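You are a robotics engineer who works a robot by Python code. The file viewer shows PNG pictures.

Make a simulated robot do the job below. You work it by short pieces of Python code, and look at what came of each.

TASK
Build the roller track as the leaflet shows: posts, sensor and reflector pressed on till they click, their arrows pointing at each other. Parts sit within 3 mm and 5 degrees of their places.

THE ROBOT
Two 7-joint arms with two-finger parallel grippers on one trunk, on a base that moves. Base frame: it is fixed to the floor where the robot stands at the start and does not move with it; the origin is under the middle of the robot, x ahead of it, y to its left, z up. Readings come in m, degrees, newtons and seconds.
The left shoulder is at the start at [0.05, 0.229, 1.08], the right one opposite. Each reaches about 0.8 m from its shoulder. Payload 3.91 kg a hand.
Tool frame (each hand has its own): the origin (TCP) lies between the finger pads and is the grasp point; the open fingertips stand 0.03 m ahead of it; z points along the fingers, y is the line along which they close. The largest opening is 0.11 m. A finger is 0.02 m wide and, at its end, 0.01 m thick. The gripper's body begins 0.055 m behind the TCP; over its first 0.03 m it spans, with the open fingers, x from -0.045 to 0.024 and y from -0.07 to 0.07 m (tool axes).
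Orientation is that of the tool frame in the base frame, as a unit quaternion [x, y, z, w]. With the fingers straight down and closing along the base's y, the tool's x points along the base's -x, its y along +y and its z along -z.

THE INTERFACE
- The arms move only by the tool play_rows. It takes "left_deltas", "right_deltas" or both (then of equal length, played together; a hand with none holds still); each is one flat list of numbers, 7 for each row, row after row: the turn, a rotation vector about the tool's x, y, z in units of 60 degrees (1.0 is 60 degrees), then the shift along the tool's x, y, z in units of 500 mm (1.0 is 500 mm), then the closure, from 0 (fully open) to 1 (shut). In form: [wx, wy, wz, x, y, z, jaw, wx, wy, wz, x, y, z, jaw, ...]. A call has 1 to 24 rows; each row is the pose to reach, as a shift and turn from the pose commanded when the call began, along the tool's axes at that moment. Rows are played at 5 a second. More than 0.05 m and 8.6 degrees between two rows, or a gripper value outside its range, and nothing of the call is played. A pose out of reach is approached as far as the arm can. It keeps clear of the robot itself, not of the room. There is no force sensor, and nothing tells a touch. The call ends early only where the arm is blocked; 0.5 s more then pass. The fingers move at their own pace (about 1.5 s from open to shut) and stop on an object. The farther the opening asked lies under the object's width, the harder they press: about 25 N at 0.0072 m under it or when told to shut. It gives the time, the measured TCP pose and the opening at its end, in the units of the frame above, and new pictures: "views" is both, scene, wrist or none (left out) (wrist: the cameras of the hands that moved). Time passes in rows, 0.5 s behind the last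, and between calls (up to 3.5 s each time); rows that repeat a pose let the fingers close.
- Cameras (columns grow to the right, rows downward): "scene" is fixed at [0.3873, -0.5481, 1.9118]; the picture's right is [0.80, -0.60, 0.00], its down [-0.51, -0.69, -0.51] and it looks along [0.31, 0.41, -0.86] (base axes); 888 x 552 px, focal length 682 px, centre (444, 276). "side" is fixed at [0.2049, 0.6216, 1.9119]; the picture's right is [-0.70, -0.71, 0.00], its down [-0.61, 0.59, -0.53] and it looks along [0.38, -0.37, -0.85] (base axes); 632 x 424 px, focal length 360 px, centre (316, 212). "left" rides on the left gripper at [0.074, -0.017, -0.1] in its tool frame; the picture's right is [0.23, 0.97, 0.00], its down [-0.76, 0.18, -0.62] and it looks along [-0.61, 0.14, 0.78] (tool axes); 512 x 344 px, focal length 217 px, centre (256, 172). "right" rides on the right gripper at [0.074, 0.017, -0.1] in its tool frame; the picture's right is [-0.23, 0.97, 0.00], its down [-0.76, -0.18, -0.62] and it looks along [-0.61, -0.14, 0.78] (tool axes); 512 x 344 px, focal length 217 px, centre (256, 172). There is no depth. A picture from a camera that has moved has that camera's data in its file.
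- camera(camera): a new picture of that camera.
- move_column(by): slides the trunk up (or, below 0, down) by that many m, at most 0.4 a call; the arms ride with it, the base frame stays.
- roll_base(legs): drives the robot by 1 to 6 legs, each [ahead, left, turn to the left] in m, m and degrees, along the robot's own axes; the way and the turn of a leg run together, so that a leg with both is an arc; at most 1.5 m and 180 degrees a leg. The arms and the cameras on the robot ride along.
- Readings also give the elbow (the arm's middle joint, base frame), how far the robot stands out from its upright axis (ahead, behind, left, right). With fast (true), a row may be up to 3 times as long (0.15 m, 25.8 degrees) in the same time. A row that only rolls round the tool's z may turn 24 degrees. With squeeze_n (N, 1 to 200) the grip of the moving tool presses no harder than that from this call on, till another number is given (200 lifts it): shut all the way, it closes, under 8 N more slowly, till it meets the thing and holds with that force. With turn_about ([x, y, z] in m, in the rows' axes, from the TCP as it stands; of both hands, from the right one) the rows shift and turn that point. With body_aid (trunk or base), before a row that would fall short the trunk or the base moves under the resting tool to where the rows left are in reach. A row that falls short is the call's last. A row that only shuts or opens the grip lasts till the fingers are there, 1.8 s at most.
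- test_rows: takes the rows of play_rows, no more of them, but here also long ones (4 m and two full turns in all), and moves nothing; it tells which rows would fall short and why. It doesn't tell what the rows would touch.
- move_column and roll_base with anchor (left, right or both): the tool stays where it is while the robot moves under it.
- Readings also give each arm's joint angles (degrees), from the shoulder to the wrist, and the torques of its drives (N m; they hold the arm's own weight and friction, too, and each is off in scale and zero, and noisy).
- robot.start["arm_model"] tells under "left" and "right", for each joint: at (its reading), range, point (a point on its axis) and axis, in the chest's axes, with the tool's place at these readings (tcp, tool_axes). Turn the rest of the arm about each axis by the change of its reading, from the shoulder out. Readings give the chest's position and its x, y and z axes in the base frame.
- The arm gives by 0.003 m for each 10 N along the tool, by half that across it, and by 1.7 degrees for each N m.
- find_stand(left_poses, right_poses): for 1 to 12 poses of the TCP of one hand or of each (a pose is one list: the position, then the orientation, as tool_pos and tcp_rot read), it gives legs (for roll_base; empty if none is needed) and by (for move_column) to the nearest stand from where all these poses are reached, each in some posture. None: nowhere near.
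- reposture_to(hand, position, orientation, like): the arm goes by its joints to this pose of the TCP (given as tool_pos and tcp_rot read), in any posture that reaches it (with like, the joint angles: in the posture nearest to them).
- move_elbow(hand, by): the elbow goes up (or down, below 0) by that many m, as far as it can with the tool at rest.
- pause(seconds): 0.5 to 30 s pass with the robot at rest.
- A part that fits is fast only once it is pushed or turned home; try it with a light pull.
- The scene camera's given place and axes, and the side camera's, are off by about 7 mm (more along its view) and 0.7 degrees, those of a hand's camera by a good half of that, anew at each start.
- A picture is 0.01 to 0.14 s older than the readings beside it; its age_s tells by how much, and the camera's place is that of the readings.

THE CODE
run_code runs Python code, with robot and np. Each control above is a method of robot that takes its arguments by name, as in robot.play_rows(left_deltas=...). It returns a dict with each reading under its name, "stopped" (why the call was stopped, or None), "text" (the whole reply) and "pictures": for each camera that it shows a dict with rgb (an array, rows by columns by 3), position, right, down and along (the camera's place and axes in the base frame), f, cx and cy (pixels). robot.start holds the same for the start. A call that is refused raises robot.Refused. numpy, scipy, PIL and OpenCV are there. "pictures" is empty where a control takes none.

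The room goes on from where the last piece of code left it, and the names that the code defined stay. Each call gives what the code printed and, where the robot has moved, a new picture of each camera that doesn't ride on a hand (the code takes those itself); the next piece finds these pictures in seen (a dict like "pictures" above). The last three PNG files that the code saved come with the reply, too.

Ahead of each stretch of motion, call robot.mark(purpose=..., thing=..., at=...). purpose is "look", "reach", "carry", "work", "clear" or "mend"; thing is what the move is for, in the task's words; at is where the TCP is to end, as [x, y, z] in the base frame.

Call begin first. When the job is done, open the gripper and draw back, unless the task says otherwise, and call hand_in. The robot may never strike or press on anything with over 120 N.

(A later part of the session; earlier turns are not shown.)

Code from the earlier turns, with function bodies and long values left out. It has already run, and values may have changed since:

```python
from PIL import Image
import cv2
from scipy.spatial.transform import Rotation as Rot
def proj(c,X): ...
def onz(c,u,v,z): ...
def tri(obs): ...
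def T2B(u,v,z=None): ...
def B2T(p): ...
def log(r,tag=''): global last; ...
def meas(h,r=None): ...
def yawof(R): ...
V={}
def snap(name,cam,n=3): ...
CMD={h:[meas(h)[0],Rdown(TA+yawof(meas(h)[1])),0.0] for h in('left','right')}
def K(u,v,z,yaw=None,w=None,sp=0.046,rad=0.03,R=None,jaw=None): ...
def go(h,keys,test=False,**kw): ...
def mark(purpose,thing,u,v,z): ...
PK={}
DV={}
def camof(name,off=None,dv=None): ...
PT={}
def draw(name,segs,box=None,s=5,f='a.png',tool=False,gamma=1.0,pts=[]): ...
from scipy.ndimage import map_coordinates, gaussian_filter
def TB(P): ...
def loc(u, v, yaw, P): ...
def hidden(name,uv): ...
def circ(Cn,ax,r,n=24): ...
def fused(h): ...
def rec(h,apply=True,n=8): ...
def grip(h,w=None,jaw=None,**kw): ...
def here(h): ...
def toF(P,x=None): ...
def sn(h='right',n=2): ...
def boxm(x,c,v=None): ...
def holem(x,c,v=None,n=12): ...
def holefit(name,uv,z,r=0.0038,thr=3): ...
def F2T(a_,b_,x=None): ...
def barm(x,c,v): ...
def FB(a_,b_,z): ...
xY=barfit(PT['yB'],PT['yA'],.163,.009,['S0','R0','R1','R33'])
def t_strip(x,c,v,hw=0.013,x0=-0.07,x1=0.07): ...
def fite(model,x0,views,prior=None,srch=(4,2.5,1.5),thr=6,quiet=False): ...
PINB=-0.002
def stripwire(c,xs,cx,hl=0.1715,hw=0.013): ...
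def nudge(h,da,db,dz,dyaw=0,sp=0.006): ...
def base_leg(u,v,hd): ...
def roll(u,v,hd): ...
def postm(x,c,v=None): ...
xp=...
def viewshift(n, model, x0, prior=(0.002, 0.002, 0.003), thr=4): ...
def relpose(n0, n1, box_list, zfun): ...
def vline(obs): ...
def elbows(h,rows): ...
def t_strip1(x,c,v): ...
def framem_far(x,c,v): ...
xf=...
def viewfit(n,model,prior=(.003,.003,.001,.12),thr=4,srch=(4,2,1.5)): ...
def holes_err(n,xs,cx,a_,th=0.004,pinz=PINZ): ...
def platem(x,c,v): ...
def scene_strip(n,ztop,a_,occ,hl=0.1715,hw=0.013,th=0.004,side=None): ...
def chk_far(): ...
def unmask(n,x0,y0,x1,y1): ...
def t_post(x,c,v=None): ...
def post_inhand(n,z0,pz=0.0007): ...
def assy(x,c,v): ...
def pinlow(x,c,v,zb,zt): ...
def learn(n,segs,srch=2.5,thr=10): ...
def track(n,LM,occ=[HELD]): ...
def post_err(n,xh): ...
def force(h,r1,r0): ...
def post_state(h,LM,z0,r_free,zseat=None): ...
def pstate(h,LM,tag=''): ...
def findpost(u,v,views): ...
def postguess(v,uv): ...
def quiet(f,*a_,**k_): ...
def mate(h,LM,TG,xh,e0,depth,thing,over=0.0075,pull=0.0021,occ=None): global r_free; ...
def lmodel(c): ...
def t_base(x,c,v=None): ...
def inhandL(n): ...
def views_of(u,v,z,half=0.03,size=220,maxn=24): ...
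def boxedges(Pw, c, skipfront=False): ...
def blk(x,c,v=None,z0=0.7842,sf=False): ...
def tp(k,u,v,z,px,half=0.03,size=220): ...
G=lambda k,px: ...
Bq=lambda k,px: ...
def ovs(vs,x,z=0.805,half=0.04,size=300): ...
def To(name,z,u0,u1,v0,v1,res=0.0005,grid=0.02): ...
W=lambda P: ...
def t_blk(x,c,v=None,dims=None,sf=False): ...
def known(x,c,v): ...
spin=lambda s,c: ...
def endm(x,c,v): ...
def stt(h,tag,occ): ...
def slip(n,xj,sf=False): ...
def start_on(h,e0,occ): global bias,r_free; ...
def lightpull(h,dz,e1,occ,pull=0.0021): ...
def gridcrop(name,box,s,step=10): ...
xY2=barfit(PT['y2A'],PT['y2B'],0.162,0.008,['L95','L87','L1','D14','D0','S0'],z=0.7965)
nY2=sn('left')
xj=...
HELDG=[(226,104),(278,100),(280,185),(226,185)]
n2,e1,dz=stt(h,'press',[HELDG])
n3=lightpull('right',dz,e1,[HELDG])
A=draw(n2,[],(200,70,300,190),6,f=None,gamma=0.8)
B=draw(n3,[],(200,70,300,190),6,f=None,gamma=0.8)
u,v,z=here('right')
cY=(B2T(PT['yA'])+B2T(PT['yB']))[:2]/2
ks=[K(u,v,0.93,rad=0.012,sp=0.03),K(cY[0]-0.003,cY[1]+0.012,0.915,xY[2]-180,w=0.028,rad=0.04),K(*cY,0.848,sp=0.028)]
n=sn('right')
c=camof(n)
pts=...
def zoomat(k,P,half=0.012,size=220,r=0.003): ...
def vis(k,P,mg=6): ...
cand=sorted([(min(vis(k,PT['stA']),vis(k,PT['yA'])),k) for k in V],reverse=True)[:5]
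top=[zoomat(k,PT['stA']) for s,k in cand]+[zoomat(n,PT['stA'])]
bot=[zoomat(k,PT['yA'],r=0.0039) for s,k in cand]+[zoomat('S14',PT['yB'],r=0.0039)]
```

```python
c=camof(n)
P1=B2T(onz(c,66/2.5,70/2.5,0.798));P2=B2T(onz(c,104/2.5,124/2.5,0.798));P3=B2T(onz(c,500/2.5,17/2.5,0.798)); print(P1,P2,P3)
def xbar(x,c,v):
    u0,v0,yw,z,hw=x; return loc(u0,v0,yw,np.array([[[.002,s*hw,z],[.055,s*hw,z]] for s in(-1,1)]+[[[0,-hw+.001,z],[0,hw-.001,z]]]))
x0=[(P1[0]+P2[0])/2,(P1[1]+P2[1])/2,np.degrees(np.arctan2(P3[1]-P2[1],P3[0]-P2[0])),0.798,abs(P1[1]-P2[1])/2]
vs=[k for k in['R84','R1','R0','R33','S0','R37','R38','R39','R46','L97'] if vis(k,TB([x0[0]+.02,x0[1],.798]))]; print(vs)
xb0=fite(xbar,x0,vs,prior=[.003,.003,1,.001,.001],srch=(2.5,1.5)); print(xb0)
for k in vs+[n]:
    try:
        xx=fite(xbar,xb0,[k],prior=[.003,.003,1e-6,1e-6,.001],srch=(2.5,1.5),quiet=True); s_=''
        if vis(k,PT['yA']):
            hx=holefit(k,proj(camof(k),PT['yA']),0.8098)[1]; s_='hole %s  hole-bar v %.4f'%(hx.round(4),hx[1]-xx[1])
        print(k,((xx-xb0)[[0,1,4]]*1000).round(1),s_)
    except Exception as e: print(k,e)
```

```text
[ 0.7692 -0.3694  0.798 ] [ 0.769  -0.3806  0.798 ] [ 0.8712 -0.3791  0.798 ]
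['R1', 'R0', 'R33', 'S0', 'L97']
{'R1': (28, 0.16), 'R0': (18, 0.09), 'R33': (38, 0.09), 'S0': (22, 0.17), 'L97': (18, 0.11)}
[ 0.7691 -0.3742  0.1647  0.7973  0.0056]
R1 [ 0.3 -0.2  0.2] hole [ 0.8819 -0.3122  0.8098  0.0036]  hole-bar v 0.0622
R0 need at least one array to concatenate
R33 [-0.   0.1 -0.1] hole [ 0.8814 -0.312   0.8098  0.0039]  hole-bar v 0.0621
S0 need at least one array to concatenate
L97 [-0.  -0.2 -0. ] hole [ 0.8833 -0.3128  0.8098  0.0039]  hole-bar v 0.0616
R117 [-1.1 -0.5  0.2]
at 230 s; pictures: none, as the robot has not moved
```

```python
DV[n]=np.r_[T2B(0.0003,0.0006,0),0,0,0]; c=camof(n)
xr=fite(lambda x,c,v:boxm([x[0],xY[1],x[1],x[2],0.162,x[3]],c)[:2],[xY[0],xY[2],xY[3],0.008],[n],prior=[.002,1,.001,.0003]); print(xr,B2T(c['tp']))
cY=np.array([xr[0],-0.4519])
LMY=learn(n,list(xbar(xb0,c,None))+list(holem([*B2T(PT['stA']),0.0037],c,None,12)),srch=2.5,thr=5); print(len(LMY))
u,v,z=here('right'); d=cY-B2T(c['tp'])[:2]; print(d)
go('right',[K(u+.7*d[0],v+.7*d[1],0.8235,w=0.024,sp=0.013)])
grip('right',jaw=1.0); rec('right',False)
n=sn('right'); print(n); c=camof(n); print(B2T(c['tp']))
V[n]['occ']=[]; viewfit(n,lambda x,c,v:LMY,prior=(.001,.001,.0005,.1),thr=5,srch=(3,2,1.5)); c=camof(n); print(B2T(c['tp']))
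hidden(n,np.zeros((1,2)))
xs=fite(lambda x,c,v:t_strip(x,c,v,x1=0.065),[0,0,B2T(c['tp'])[2]-0.8097,0,0.008],[n],prior=[.002,1,.001,.3,.0003]); print(xs)
cx1=(c['tR'].T@(T2B(*cY,0.8097)-c['tp']))[0]; print('centre at tool x',cx1)
draw(n,list(t_strip(xs,c,None))+list(LMY),(0,0,512,344),2.5,'l.png');None
```

```text
{'R117': (39, 0.15)}
[ 0.887  92.0386  0.8097  0.0083] [ 0.8874 -0.4531  0.8479]
63
[-0.0005  0.0012]
r 2 rows t=231.3 T [ 0.8861 -0.4527  0.8236] yaw -88.05 err mm [-0.3 -1.6  0.1] deg [-0.05  0.23 -0.08] w 0.0235
r 1 rows t=231.9 T [ 0.8861 -0.4527  0.8238] yaw -88.05 err mm [-0.3 -1.6  0.3] deg [-0.05  0.23 -0.08] w 0.0154
 fused err mm [-0.3 -1.1  0.4] deg [-0.    0.18 -0.1 ] corr [-0.1 -0.2  0.1] [-0.01  0.02 -0.02]
R118
[ 0.886  -0.4522  0.8239]
{'R118': (117, 0.14)}
R118 view error [-0.4 -0.7  0.4] 0.01
[ 0.8864 -0.4515  0.8236]
{'R118': (91, 0.06)}
[ 0.0001 -0.1319  0.0138  0.0853  0.0081]
centre at tool x -0.0004314942961584676
at 232 s; pictures: scene, side, l.png
```

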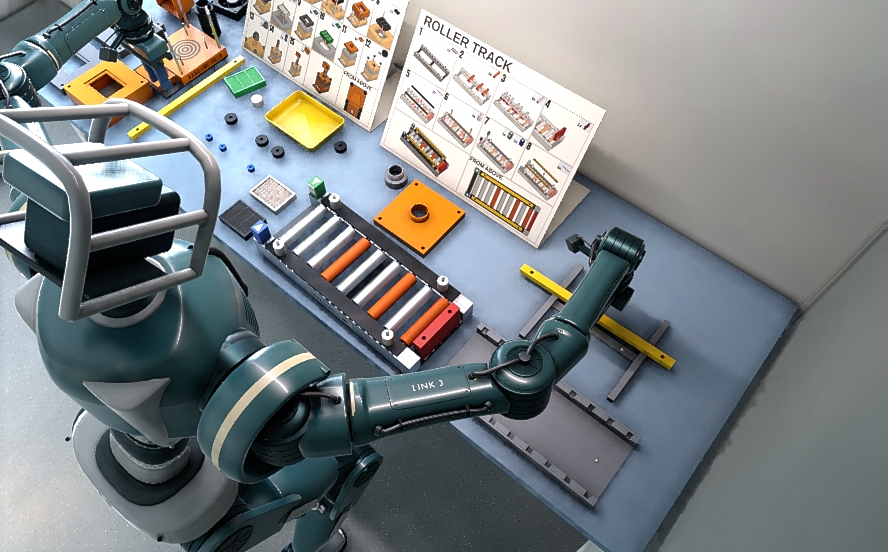

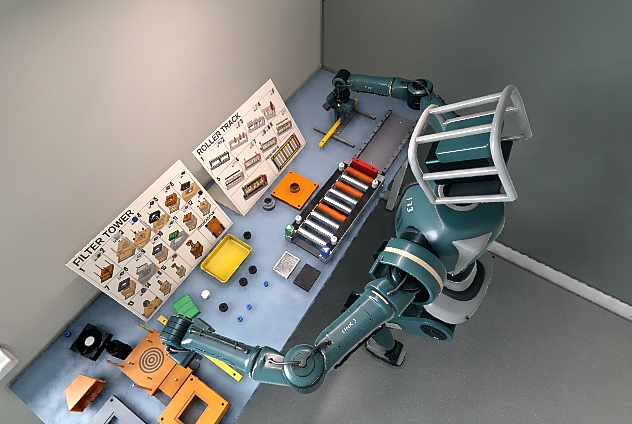

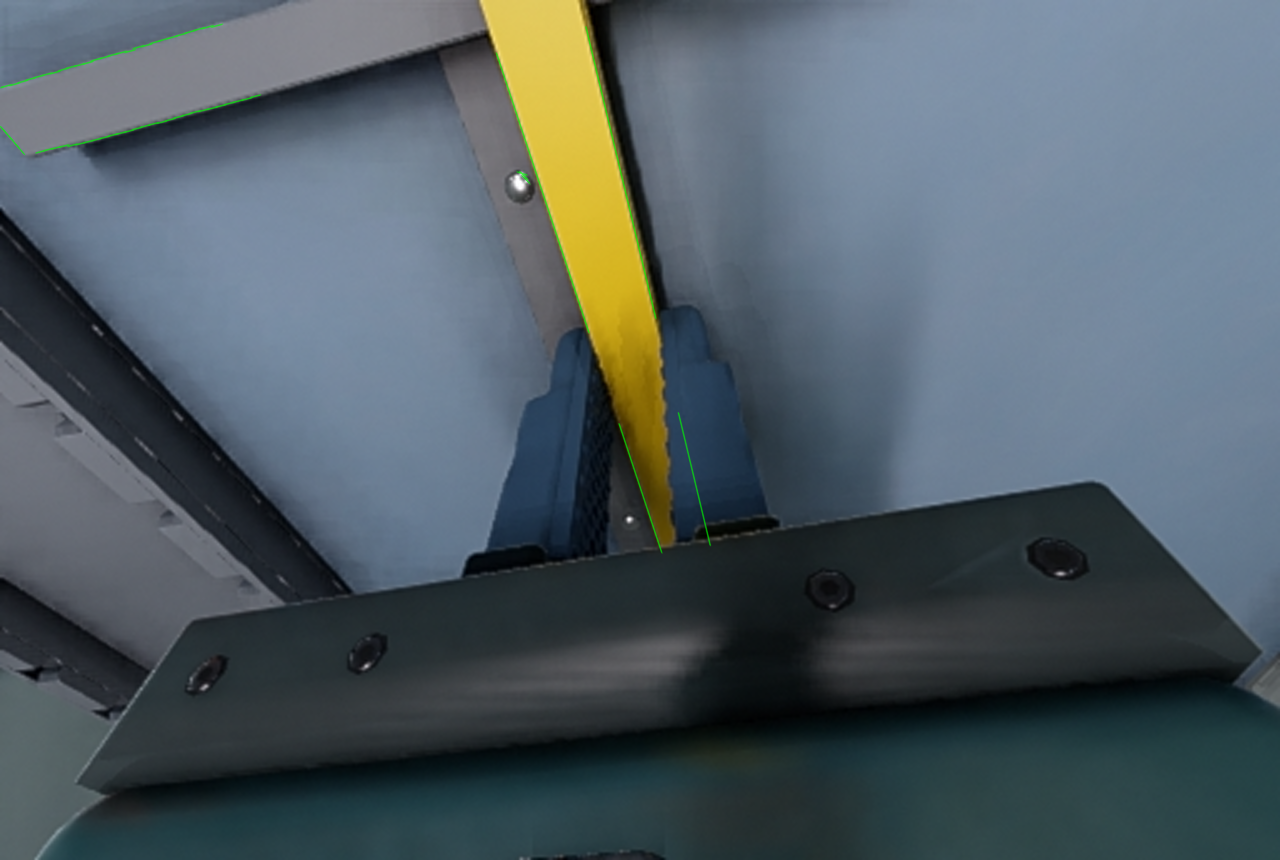

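```python
snap('S15','scene',3)
for ab in[(.072,.138),(.072,-.142),(-.072,.138),(-.072,-.142)]:
    xx=fite(lambda x,c,v_:postm([x[0],x[1],0.834,*xp[3:]],c),F2T(*ab),['S15'],prior=[.003,.003],srch=(2,1.5),quiet=True); print(ab,((toF(T2B(*xx,0.83))[:2]-ab)*1000).round(1))
RF=F2T(.072,PINB-cx1)
mark('carry','first yellow rail',*RF,0.8835)
u,v,z=here('right')
ks=[K(u-0.003,v+0.006,0.925,rad=0.045),K(RF[0]+0.004,RF[1]-0.01,0.93,-90+xf[2]+0.1,rad=0.02),K(*RF,0.9025,-90+xf[2]-0.0,sp=0.018)]
go('right',ks,test=True); go('right',ks)
rec('right'); n=sn('right'); print(n); c=camof(n); print(B2T(c['tp'])); snap('S16','scene',3)
xs2=fite(lambda x,c,v:t_strip(x,c,v,x1=0.065),xs,[n],prior=[.001,.5,.0003,.3,.0002]); print(xs2)
draw(n,list(known(None,c,None))+list(t_strip(xs2,c,None)),(0,0,512,344),2.5,'l.png')
Image.fromarray(cv2.resize(V['S16']['rgb'][150:340,290:500],None,fx=5,fy=5,interpolation=cv2.INTER_CUBIC)).save('s.png')
```

```text
(0.072, 0.138) [-0.6 -0.6]
(0.072, -0.142) [-0.8 -0.4]
(-0.072, 0.138) [-0.4 -1. ]
(-0.072, -0.142) [-0.2 -0.6]
13 rows every row is in reach
r 13 rows t=234.9 T [ 0.7397 -0.0732  0.9032] yaw -90.66 err mm [0.8 0.3 0.7] deg [ 0.07 -0.09  0.23] w 0.0154
 fused err mm [ 0.9 -0.1 -0. ] deg [ 0.11 -0.09  0.14] corr [ 0.1 -0.1  0.1] [ 0.    0.01 -0.01]
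R119
[ 0.7398 -0.0737  0.9025]
{'R119': (95, 0.07)}
[ 0.0007 -0.1908  0.0137  0.0111  0.0086]
at 235 s; pictures: scene, side, l.png, s.png
```

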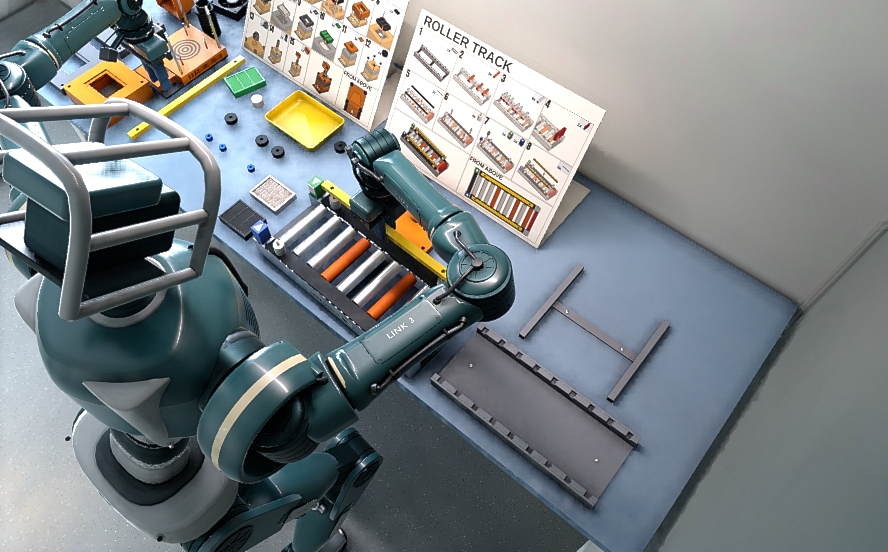

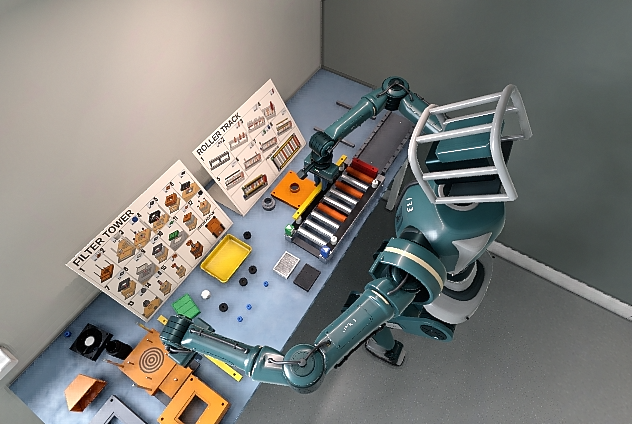

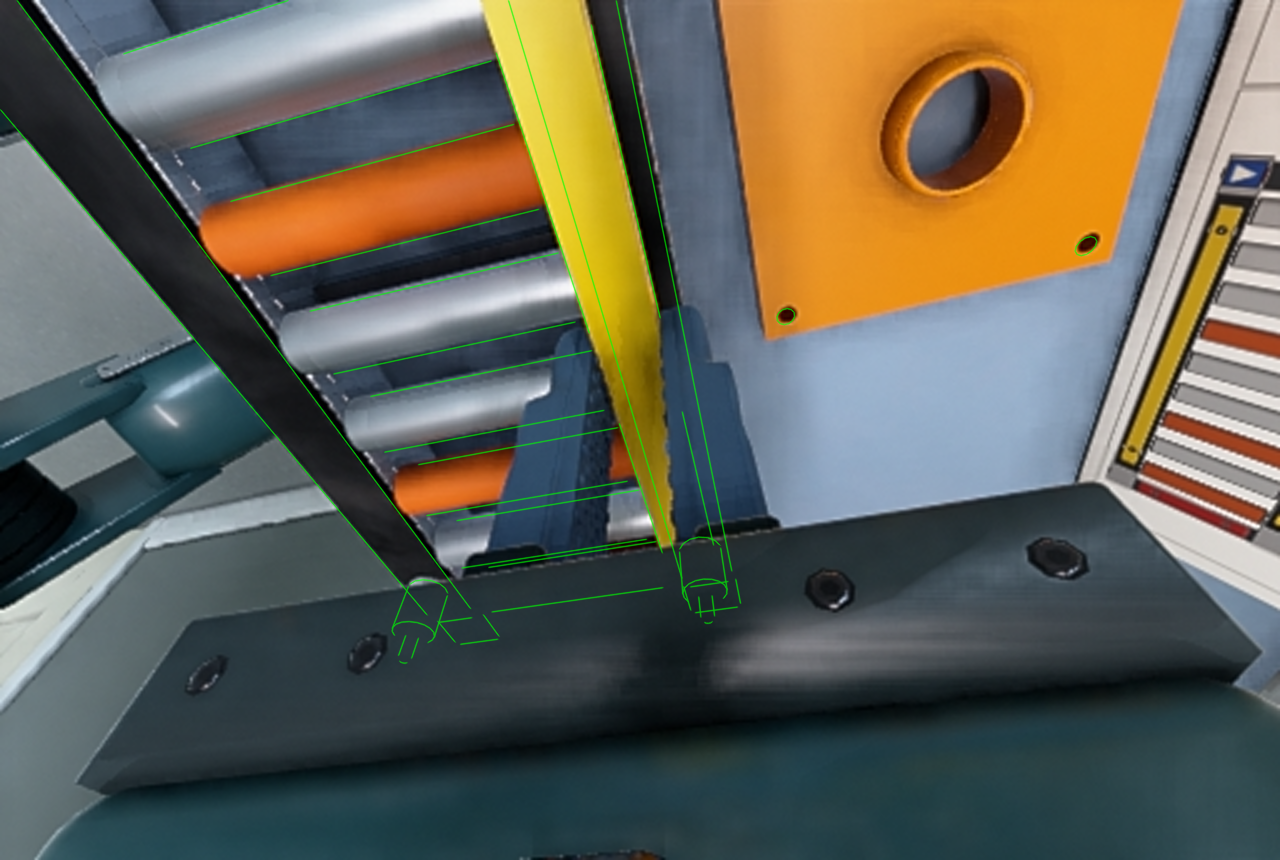

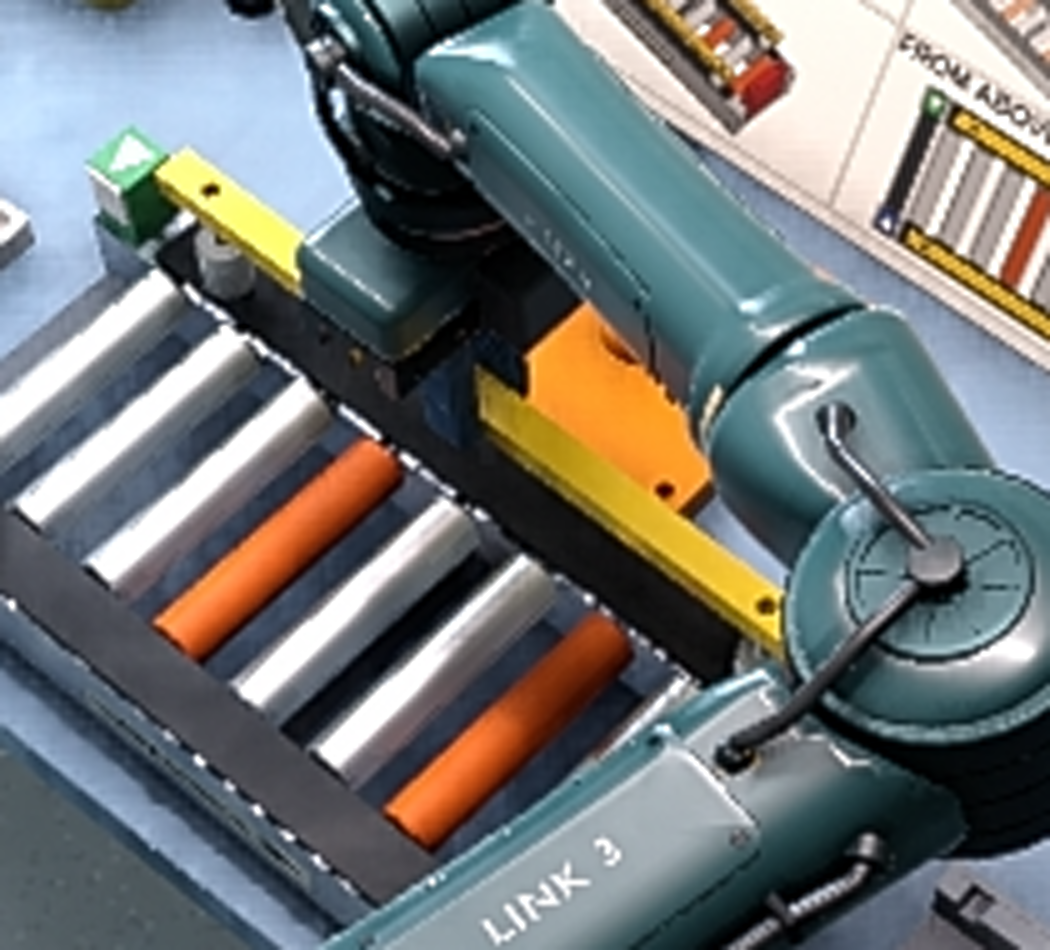

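```python
xs1=fite(lambda x,c,v:t_strip([x[0],x[1],0.0138,0,0.0081],c,v,x1=0.065)[:2],[0,0],[n],prior=[.001,.5]); print(xs1)
RAILOCC=[(186,0),(246,0),(275,130),(285,225),(255,225),(225,135)]
V[n]['occ']=[RAILOCC]
print('raw'); holes_err(n,[xs1[0],xs1[1],0.0138],cx1,0.072,0.012,0.872-xf[3])
viewfit(n,known,prior=(.001,.001,.0007,.1),thr=8); c=camof(n)
e,dyaw=holes_err(n,[xs1[0],xs1[1],0.0138],cx1,0.072,0.012,0.872-xf[3])
def scene_holes(sn_,ztop,a_,bias=(-.0005,-.0006)):
    o=[]
    for b_ in(.138,-.142):
        q=proj(camof(sn_),FB(a_,b_,ztop)); uv,x=holefit(sn_,q,ztop,0.0034); ee=toF(TB(x[:3]))[:2]-[a_,b_]-bias; o.append(ee); print(sn_,b_,(ee*1000).round(1),'r %.1f'%(x[3]*1000))
    return o
zt=c['tp'][2]-0.0138; scene_holes('S16',zt,0.072)
Image.fromarray(np.hstack([zoomat('S16',FB(.072-.0005,b_-.0006,zt),0.03,500,0.0039) for b_ in(.138,-.142)])).save('a.png')
```

```text
{'R119': (58, 0.18)}
[ 0.0002 -0.1987]
raw
left hole-pin mm [ 0.3 -0.1  4.9]
right hole-pin mm [ 2.  -0.1  4.4]
mean [ 1.1 -0.1  4.7] yaw err 0.34
{'R119': (384, 0.27)}
R119 view error [ 1.6  0.3 -1.8] -0.04
left hole-pin mm [-1.4 -0.4  6.8]
right hole-pin mm [ 0.5 -0.3  6.2]
mean [-0.4 -0.3  6.5] yaw err 0.38
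Traceback (most recent call last):
  File "code131", line 11, in scene_holes
    q=proj(camof(sn_),FB(a_,b_,ztop)); uv,x=holefit(sn_,q,ztop,0.0034); ee=toF(TB(x[:3]))[:2]-[a_,b_]-bias; o.append(ee); print(sn_,b_,(ee*1000).round(1),'r %.1f'%(x[3]*1000))
                                            ~~~~~~~^^^^^^^^^^^^^^^^^^^
  File "code39", line 5, in holefit
    X=B2T(onz(camof(name),*uv,z)); x=fite(lambda x,c,v:holem(x,c,v,16),[*X,r],[name],prior=[.003,.003,1e-6,.002],srch=(2,1.5),thr=thr,quiet=True)
                                     ~~~~^^^^^^^^^^^^^^^^^^^^^^^^^^^^^^^^^^^^^^^^^^^^^^^^^^^^^^^^^^^^^^^^^^^^^^^^^^^^^^^^^^^^^^^^^^^^^^^^^^^^^^^^
  File "code49", line 18, in fite
    x[fr]=least_squares(f,x[fr],x_scale=prior[fr]).x
          ~~~~~~~~~~~~~^^^^^^^^^^^^^^^^^^^^^^^^^^^
  File "code49", line 16, in f
    e=np.concatenate(list(r.values()))/0.5
      ~~~~~~~~~~~~~~^^^^^^^^^^^^^^^^^^
ValueError: need at least one array to concatenate
at 235 s; pictures: none, as the robot has not moved
```

```python
DV[n]=np.zeros(6); c=camof(n)
def darkcen(name,q,R=3.6):
    g=V[name]['rgb'].astype(float); g=g[...,0]+g[...,1]; q=np.array(q,float)
    for it in range(6):
        xx,yy=np.meshgrid(np.arange(-R,R+.01,.2),np.arange(-R,R+.01,.2)); m=xx**2+yy**2<=R*R
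        val=map_coordinates(g,[q[1]+yy-.5,q[0]+xx-.5],order=3); bg=np.percentile(val[m],75); mn=val[m].min()
        w=np.clip((bg+mn)/2+0.2*(bg-mn)-val,0,None)*m; q=q+[(w*xx).sum()/w.sum(),(w*yy).sum()/w.sum()]
    return q
def scene_holes(sn_,ztop,a_,bias=(0,0),bs=(.138,-.142)):
    o=[]
    for b_ in bs:
        q=darkcen(sn_,proj(camof(sn_),FB(a_,b_,ztop))); ee=toF(onz(camof(sn_),*q,ztop))[:2]-[a_,b_]-bias; o.append(ee); print(sn_,b_,(ee*1000).round(1))
    return o
# bias of this method on the same rail while it lay on the stand
for k in('yA','yB'):
    q=darkcen('S14',proj(camof('S14'),PT[k])); print(k,((B2T(onz(camof('S14'),*q,0.8097))-B2T(PT[k]))*1000).round(1))
zt=c['tp'][2]-0.0138; scene_holes('S16',zt,0.072)
for ab in[(.072,.138),(.072,-.142)]: pass
Image.fromarray(np.vstack([np.hstack([zoomat('S16',FB(.072,b_,zt),0.03,400,0.0039) for b_ in(.138,-.142)]),np.hstack([zoomat('S15',FB(.072,b_,0.8577),0.03,400,0.01) for b_ in(.138,-.142)])])).save('a.png')
```

```text
yA [ 2.   3.9 -0.6]
yB [-0.   0.3 -0.4]
S16 0.138 [-0.3 -0.6]
S16 -0.142 [ 1.6 -2.5]
at 235 s; pictures: a.png
```

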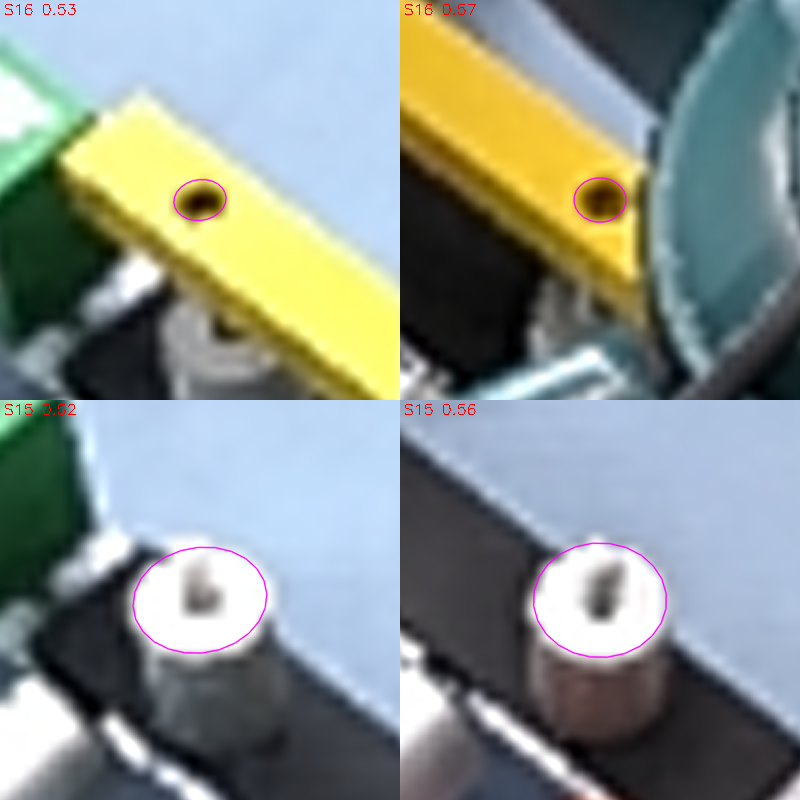

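```python
snap('S16','scene',6); snap('D16','side',6)
for b_ in(.138,-.142):
    q=darkcen('S16',proj(camof('S16'),FB(.072,b_,zt)),2.6); print(b_,((toF(onz(camof('S16'),*q,zt))[:2]-[.072,b_])*1000).round(1))
def railm(x,c,v,zt,a_,rng):
    u,v_=F2T(a_+x[0],PINB); o=[]
    for b0,b1 in rng: o+=[[[.008+x[2],b0,zt],[.008+x[2],b1,zt]],[[-.008-x[2],b0,zt-.012],[-.008-x[2],b1,zt-.012]]]
    return loc(u,v_,xf[2]+x[1],np.array(o))
xx=fite(lambda x,c,v:railm(x,c,v,zt,.072,[(.10,.158),(-.135,-.02)]),[0,0,0],['S16'],prior=[.003,1,.001],srch=(2,1.5,1.25)); print('scene',xx)
# heading of the hand from the strips' and rollers' edges only
def yawfit(n):
    c=camof(n); t0=c['tp'].copy(); sg0=np.array(assy(None,c,None))
    def m(x,c_,v): return Rot.from_euler('z',x[2],degrees=True).apply(sg0.reshape(-1,3)-t0).reshape(sg0.shape)+t0+TB([x[0],x[1],0])
    return fite(m,[0,0,0],[n],prior=[.002,.002,.3],srch=(3,2,1.5),thr=8)
print('view err',yawfit(n))
for k in['o3','o4']:
    print(k,((holefit(n,proj(c,PT[k]),PT[k][2],0.0036)[1][:2]-B2T(PT[k])[:2])*1000).round(1))
print(last['right_joint angles'], yawof(meas('right')[1]), yawof(fused('right')[1]))
draw('S16',railm(xx,None,None,zt,.072,[(.10,.158),(-.135,-.02)]),(310,170,460,295),8,'a.png');None
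```

```text
0.138 [-0.3 -0.6]
-0.142 [ 0.3 -0.5]
{'S16': (81, 0.07)}
scene [0.0001 0.1358 0.    ]
{'R119': (342, 0.45)}
view err [0.0002 0.0008 0.0232]
o3 [0.6 1.1]
o4 [0.8 0.7]
[97.8, 18.1, -98.4, 94.4, -83.1, 83.4, -13.8] -90.65959383629541 -90.74945417439287
at 235 s; pictures: a.png
```

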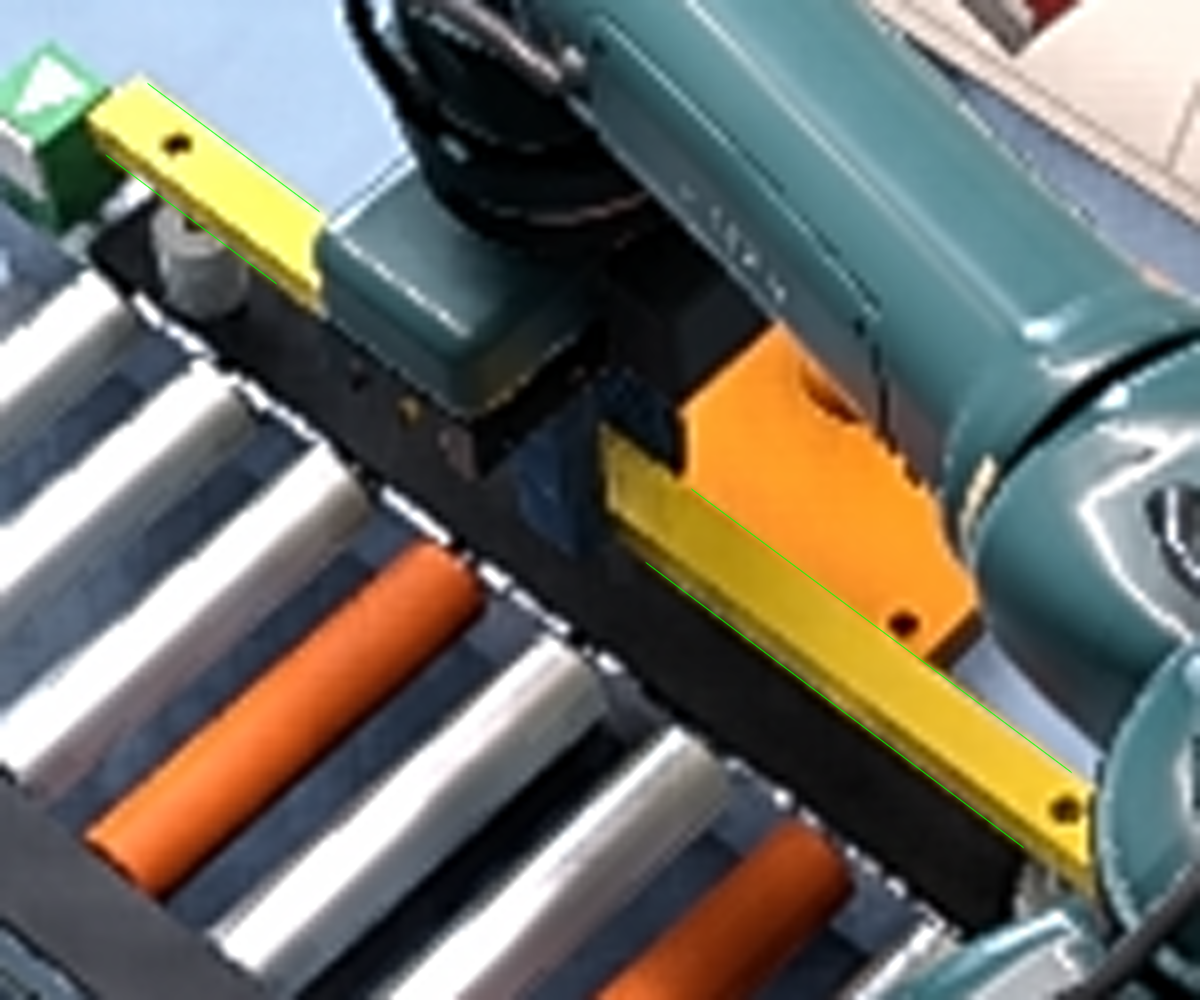

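```python
V[n]['occ']=[RAILOCC]; LM=learn(n,known(None,c,None),thr=8); z0=c['tp'][2]-CMD['right'][0][2]; r_free=last
go('right',[nudge('right',-.0006,.0003,-0.002,-0.2,0.003),nudge('right',-.0006,.0003,-0.011,-0.2,0.004)])
n=sn('right'); track(n,LM,[RAILOCC]); c=camof(n); print(B2T(c['tp']),'over cmd %.1f (was %.1f)'%((c['tp'][2]-CMD['right'][0][2])*1000,z0*1000),force('right',last,r_free))
V[n]['occ']=[]; xs2=fite(lambda x,c,v:t_strip(x,c,v,x1=0.065)[:2],[0.0002,-0.19,0.0138,0,0.0081],[n],prior=[.001,.5,1e-6,1e-6,1e-6]); print(xs2)
snap('S17','scene',4); zt=c['tp'][2]-0.0138
for b_ in(.138,-.142):
    q=darkcen('S17',proj(camof('S17'),FB(.072,b_,zt)),2.6); print(b_,((toF(onz(camof('S17'),*q,zt))[:2]-[.072,b_])*1000).round(1))
Image.fromarray(np.hstack([zoomat('S17',FB(.072,b_,zt),0.03,500,0.0039) for b_ in(.138,-.142)])).save('a.png')
```

```text
r 3 rows t=235.8 T [ 0.7381 -0.0724  0.8906] yaw -91.07 err mm [-0.3  1.  -1. ] deg [ 0.05 -0.26  0.03] w 0.0154
{'R120': (680, 0.09)}
R120 view error [-0.2 -0.4  0.5] -0.04
[ 0.7389 -0.0728  0.8909] over cmd -0.7 (was -0.1) (array([-0.4, -1.1,  0.7]), array([ 0.12, -0.24, -0.15, -0.18,  0.08,  0.24,  0.07]))
{'R120': (58, 0.15)}
[ 0.0002 -0.1647  0.0138  0.      0.0081]
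0.138 [0.2 0.1]
-0.142 [-0.6  0.7]
at 236 s; pictures: scene, side, a.png
```

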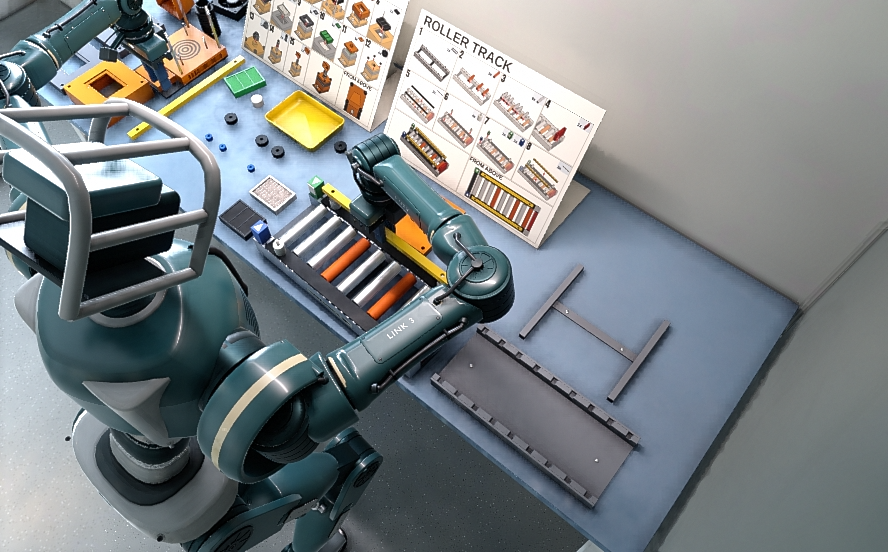

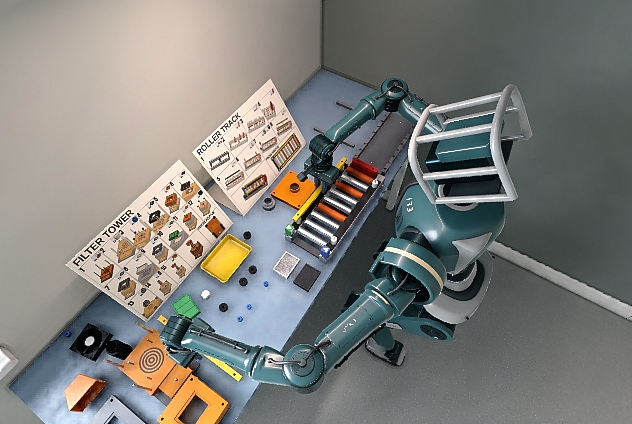

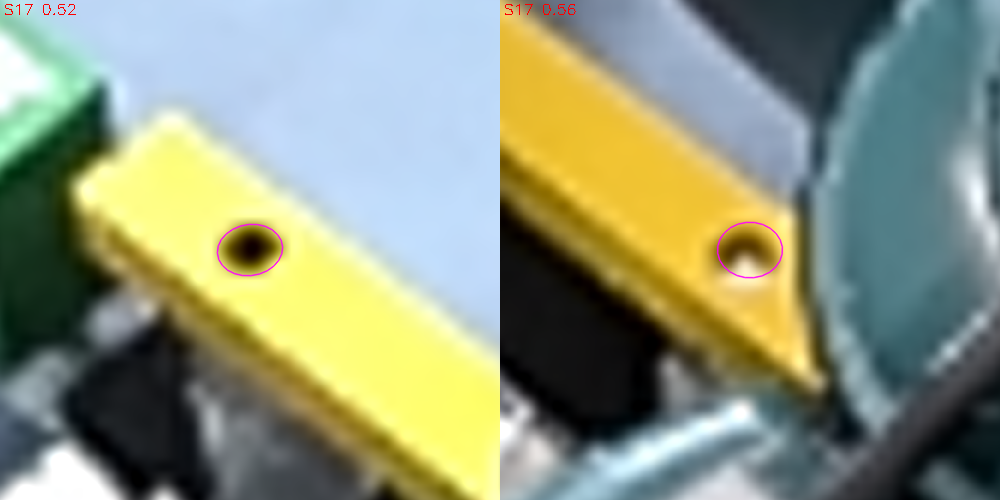

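```python
go('right',[nudge('right',-.0002,-.0003,-0.0082,0,0.004)])
n=sn('right'); track(n,LM,[RAILOCC]); c=camof(n); print(B2T(c['tp']),'over cmd %.1f'%((c['tp'][2]-CMD['right'][0][2])*1000),force('right',last,r_free))
snap('S18','scene',4); zt=0.8697
Image.fromarray(np.hstack([zoomat('S18',FB(.072,b_,zt),0.03,500,0.0039) for b_ in(.138,-.142)])).save('a.png')
```

```text
r 3 rows t=236.7 T [ 0.7389 -0.0737  0.8835] yaw -91.07 err mm [ 0.6 -0.   0.1] deg [ 0.05 -0.26  0.03] w 0.0154
{'R121': (657, 0.1)}
R121 view error [-0.2 -0.6  0.6] -0.01
[ 0.7393 -0.0731  0.8829] over cmd -0.5 (array([-0.1, -1.1,  0.9]), array([ 0.14, -0.23, -0.16, -0.07, -0.07,  0.21,  0.03]))
at 237 s; pictures: scene, side, a.png
```

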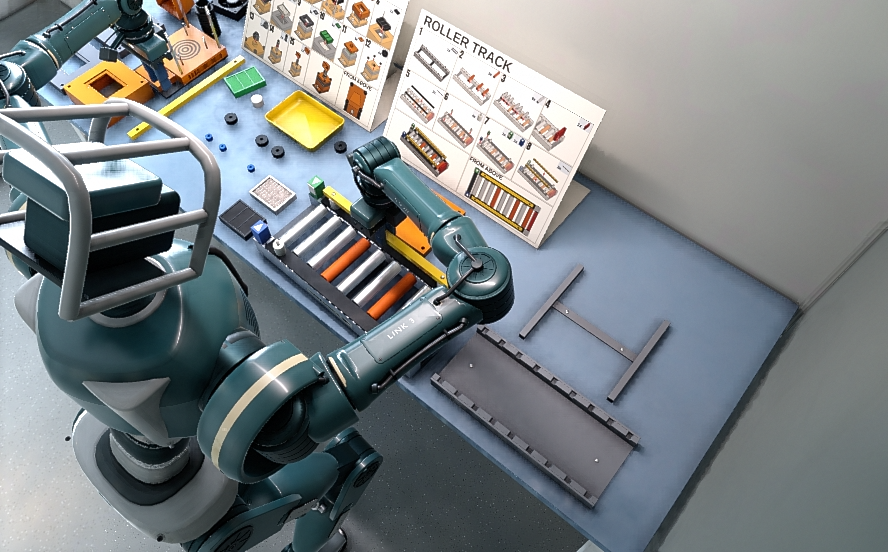

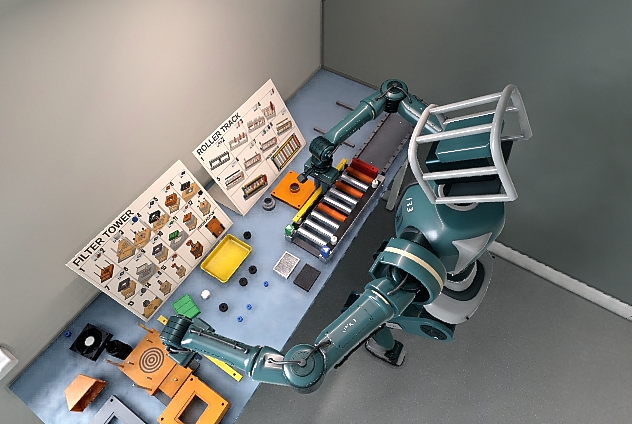

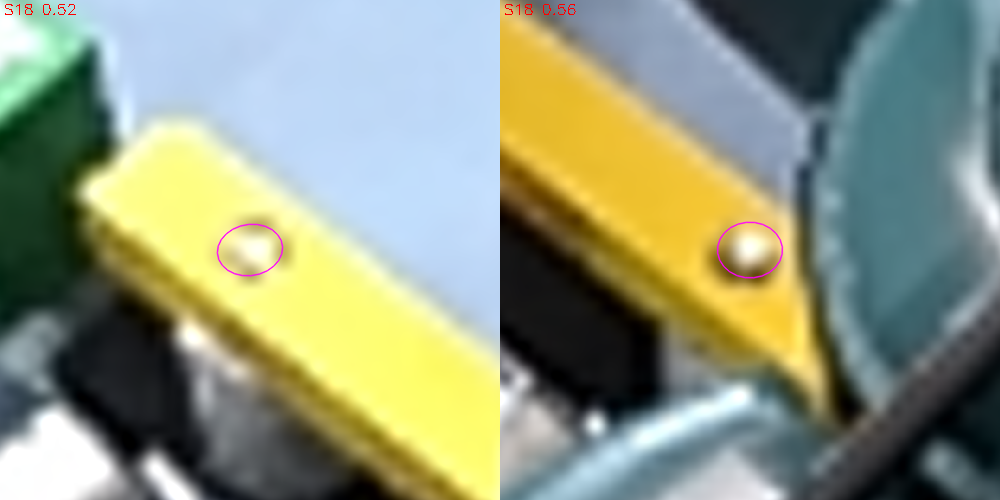

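```python
u,v,z=here('right')
mark('clear','first yellow rail',0.72,-0.42,0.98)
grip('right',w=0.028)
go('right',[K(u,v,0.935,rad=0.015,sp=0.03),K(0.72,-0.42,0.98,w=0.11)])
snap('S19','scene',4); snap('D19','side',4)
Image.fromarray(cv2.resize(V['S19']['rgb'][160:385,240:490],None,fx=5,fy=5,interpolation=cv2.INTER_CUBIC)).save('s.png')
# second rail, in the waiting left hand's picture
n=nY2; c=camof(n); print(B2T(c['tp']))
xr=fite(lambda x,c,v:boxm([xY2[0],x[0],x[1],0.7965,0.162,x[2]],c)[:2],[xY2[1],xY2[2],0.0083],[n],prior=[.002,1,.0005]); print(xr,xY2)
pts=[]
for k in['w2','w3','w4']: pts+=list(holem([*B2T(PT[k]),0.004],c,None,12))
draw(n,list(boxm(xY2,c))+pts,(0,0,512,344),2.5,'l.png');None
```

```text
r 1 rows t=237.3 T [ 0.7389 -0.0736  0.8836] yaw -91.07 err mm [0.7 0.1 0.2] deg [ 0.05 -0.26  0.03] w 0.0283
r 11 rows t=240.0 T [ 0.7209 -0.4222  0.9803] yaw -90.98 err mm [ 0.9 -2.2  0.3] deg [-0.   -0.01  0.12] w 0.1099
[0.7171 0.5661 0.8857]
{'L109': (38, 0.08)}
[0.5666 0.3442 0.0083] [0.7616 0.5662 0.368  0.7972 0.1623 0.0085]
at 240 s; pictures: scene, side, s.png, l.png
```

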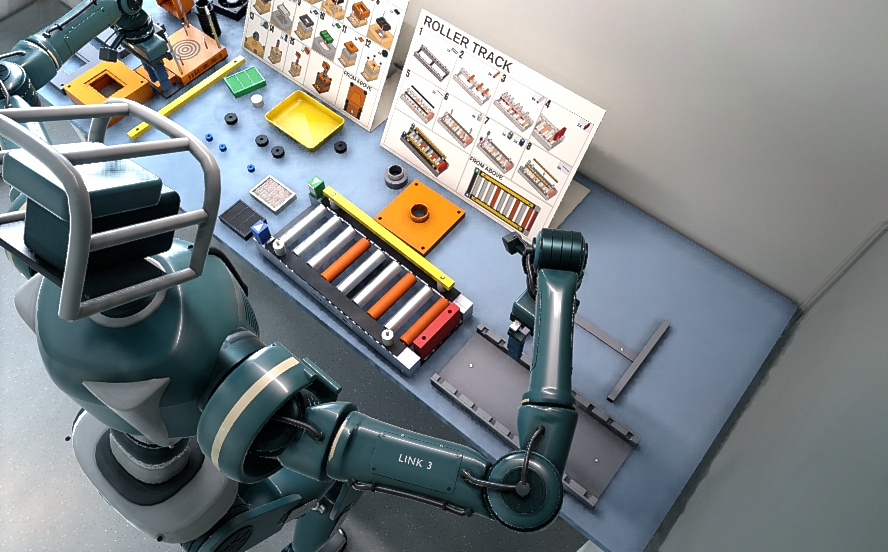

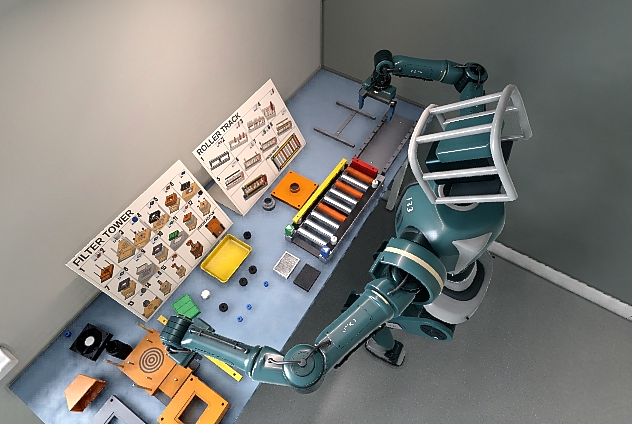

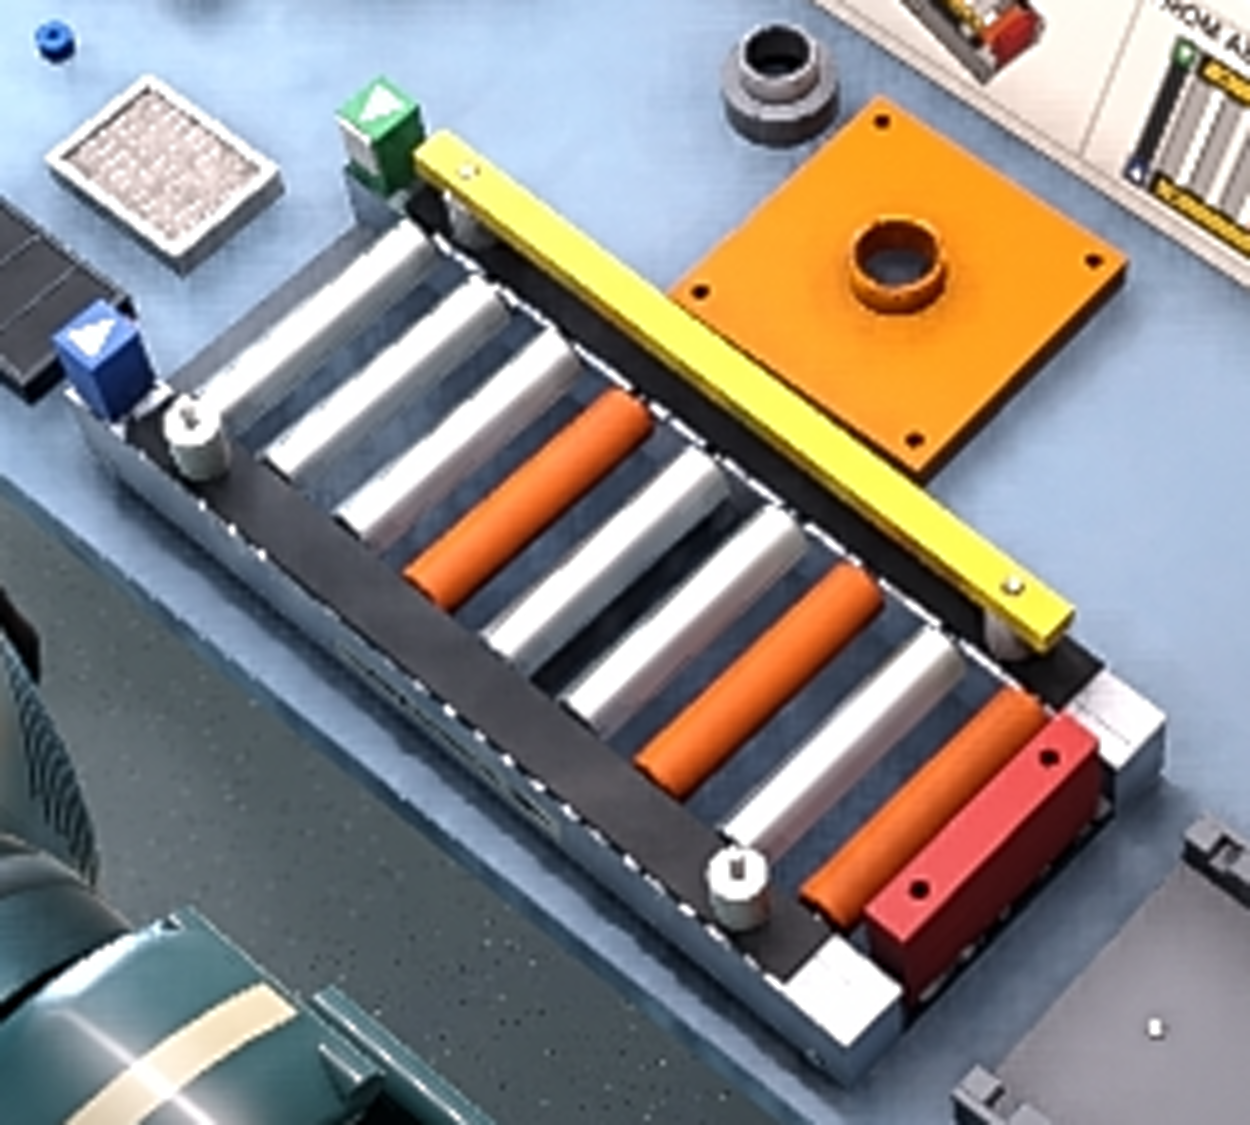

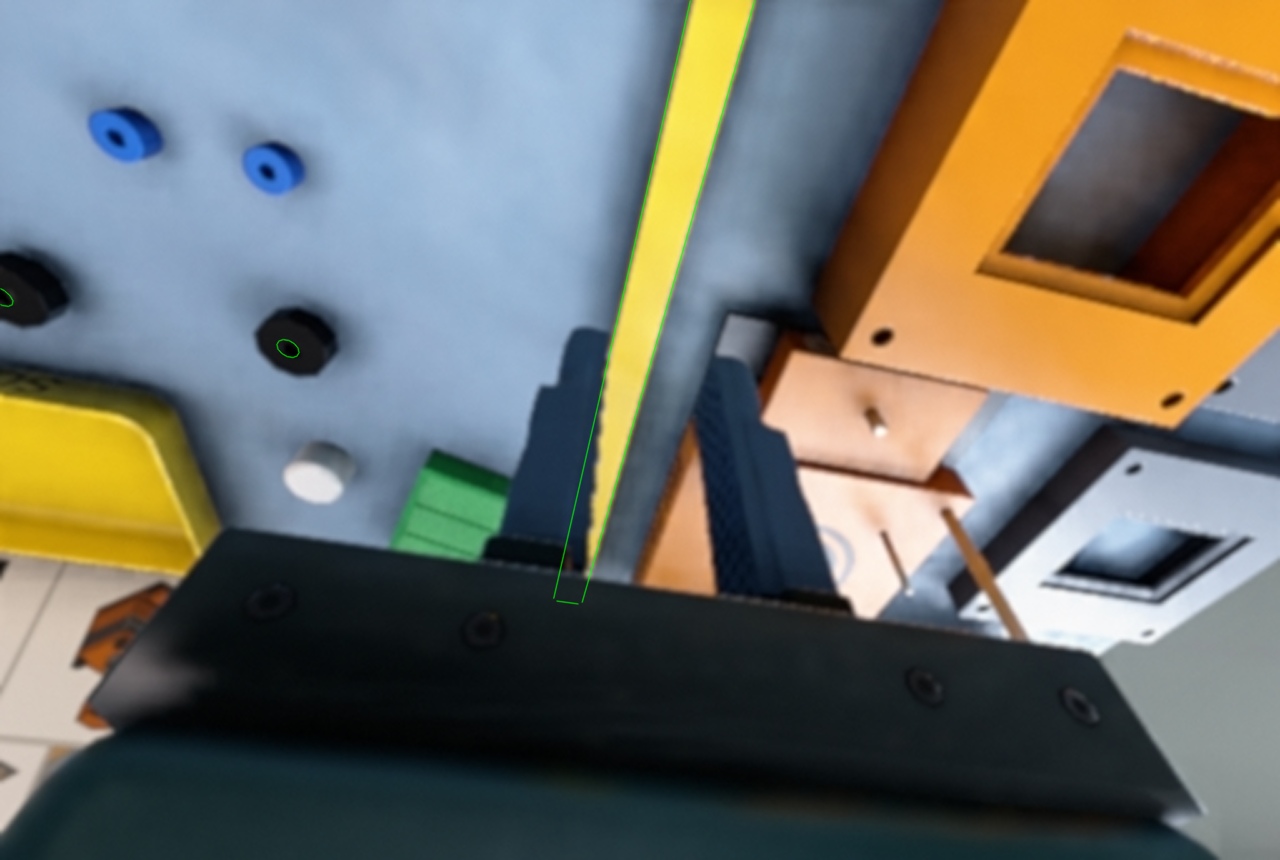

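```python
cD=camof('D14'); cL=camof(nY2)
t=tri([(cD,191.5,379.3),(cL,882/2.5,336/2.5)]); print('housing hole',B2T(t[0]),t[1:])
zh=t[0][2]; print('corner',B2T(onz(cL,840/2.5,354/2.5,zh)),'base corner',B2T(onz(cL,815/2.5,305/2.5,0.785)),'flat plate corner',B2T(onz(cL,728/2.5,315/2.5,0.79)))
p,R=fused('left'); R=R.as_matrix(); W=lambda P:p+R@np.array(P)
c19=camof('S19'); d19=camof('D19')
def env(c): return boxedges([W([x,y,z]) for x in(-.045,.024) for y in(-.07,.07) for z in(-.085,-.055)],c)+boxedges([W([x,y,z]) for x in(-.05,.024) for y in(-.07,.07) for z in(-.125,-.085)],c)
rod=[[T2B(.785,.609,.817),T2B(.785,.609,.928)]]
A=draw('S19',env(c19)+rod,(100,0,220,110),6,f=None); B=draw('D19',env(d19)+rod,(140,300,250,410),6,f=None)
Image.fromarray(np.hstack([A,B])).save('a.png')
```

```text
housing hole [0.7055 0.6393 0.8295] ([[0.2, 0.2], [-0.5, 0.9]],)
corner [0.714  0.6292 0.8295] base corner [0.7169 0.6336 0.785 ] flat plate corner [0.727  0.5999 0.79  ]
at 240 s; pictures: a.png
```

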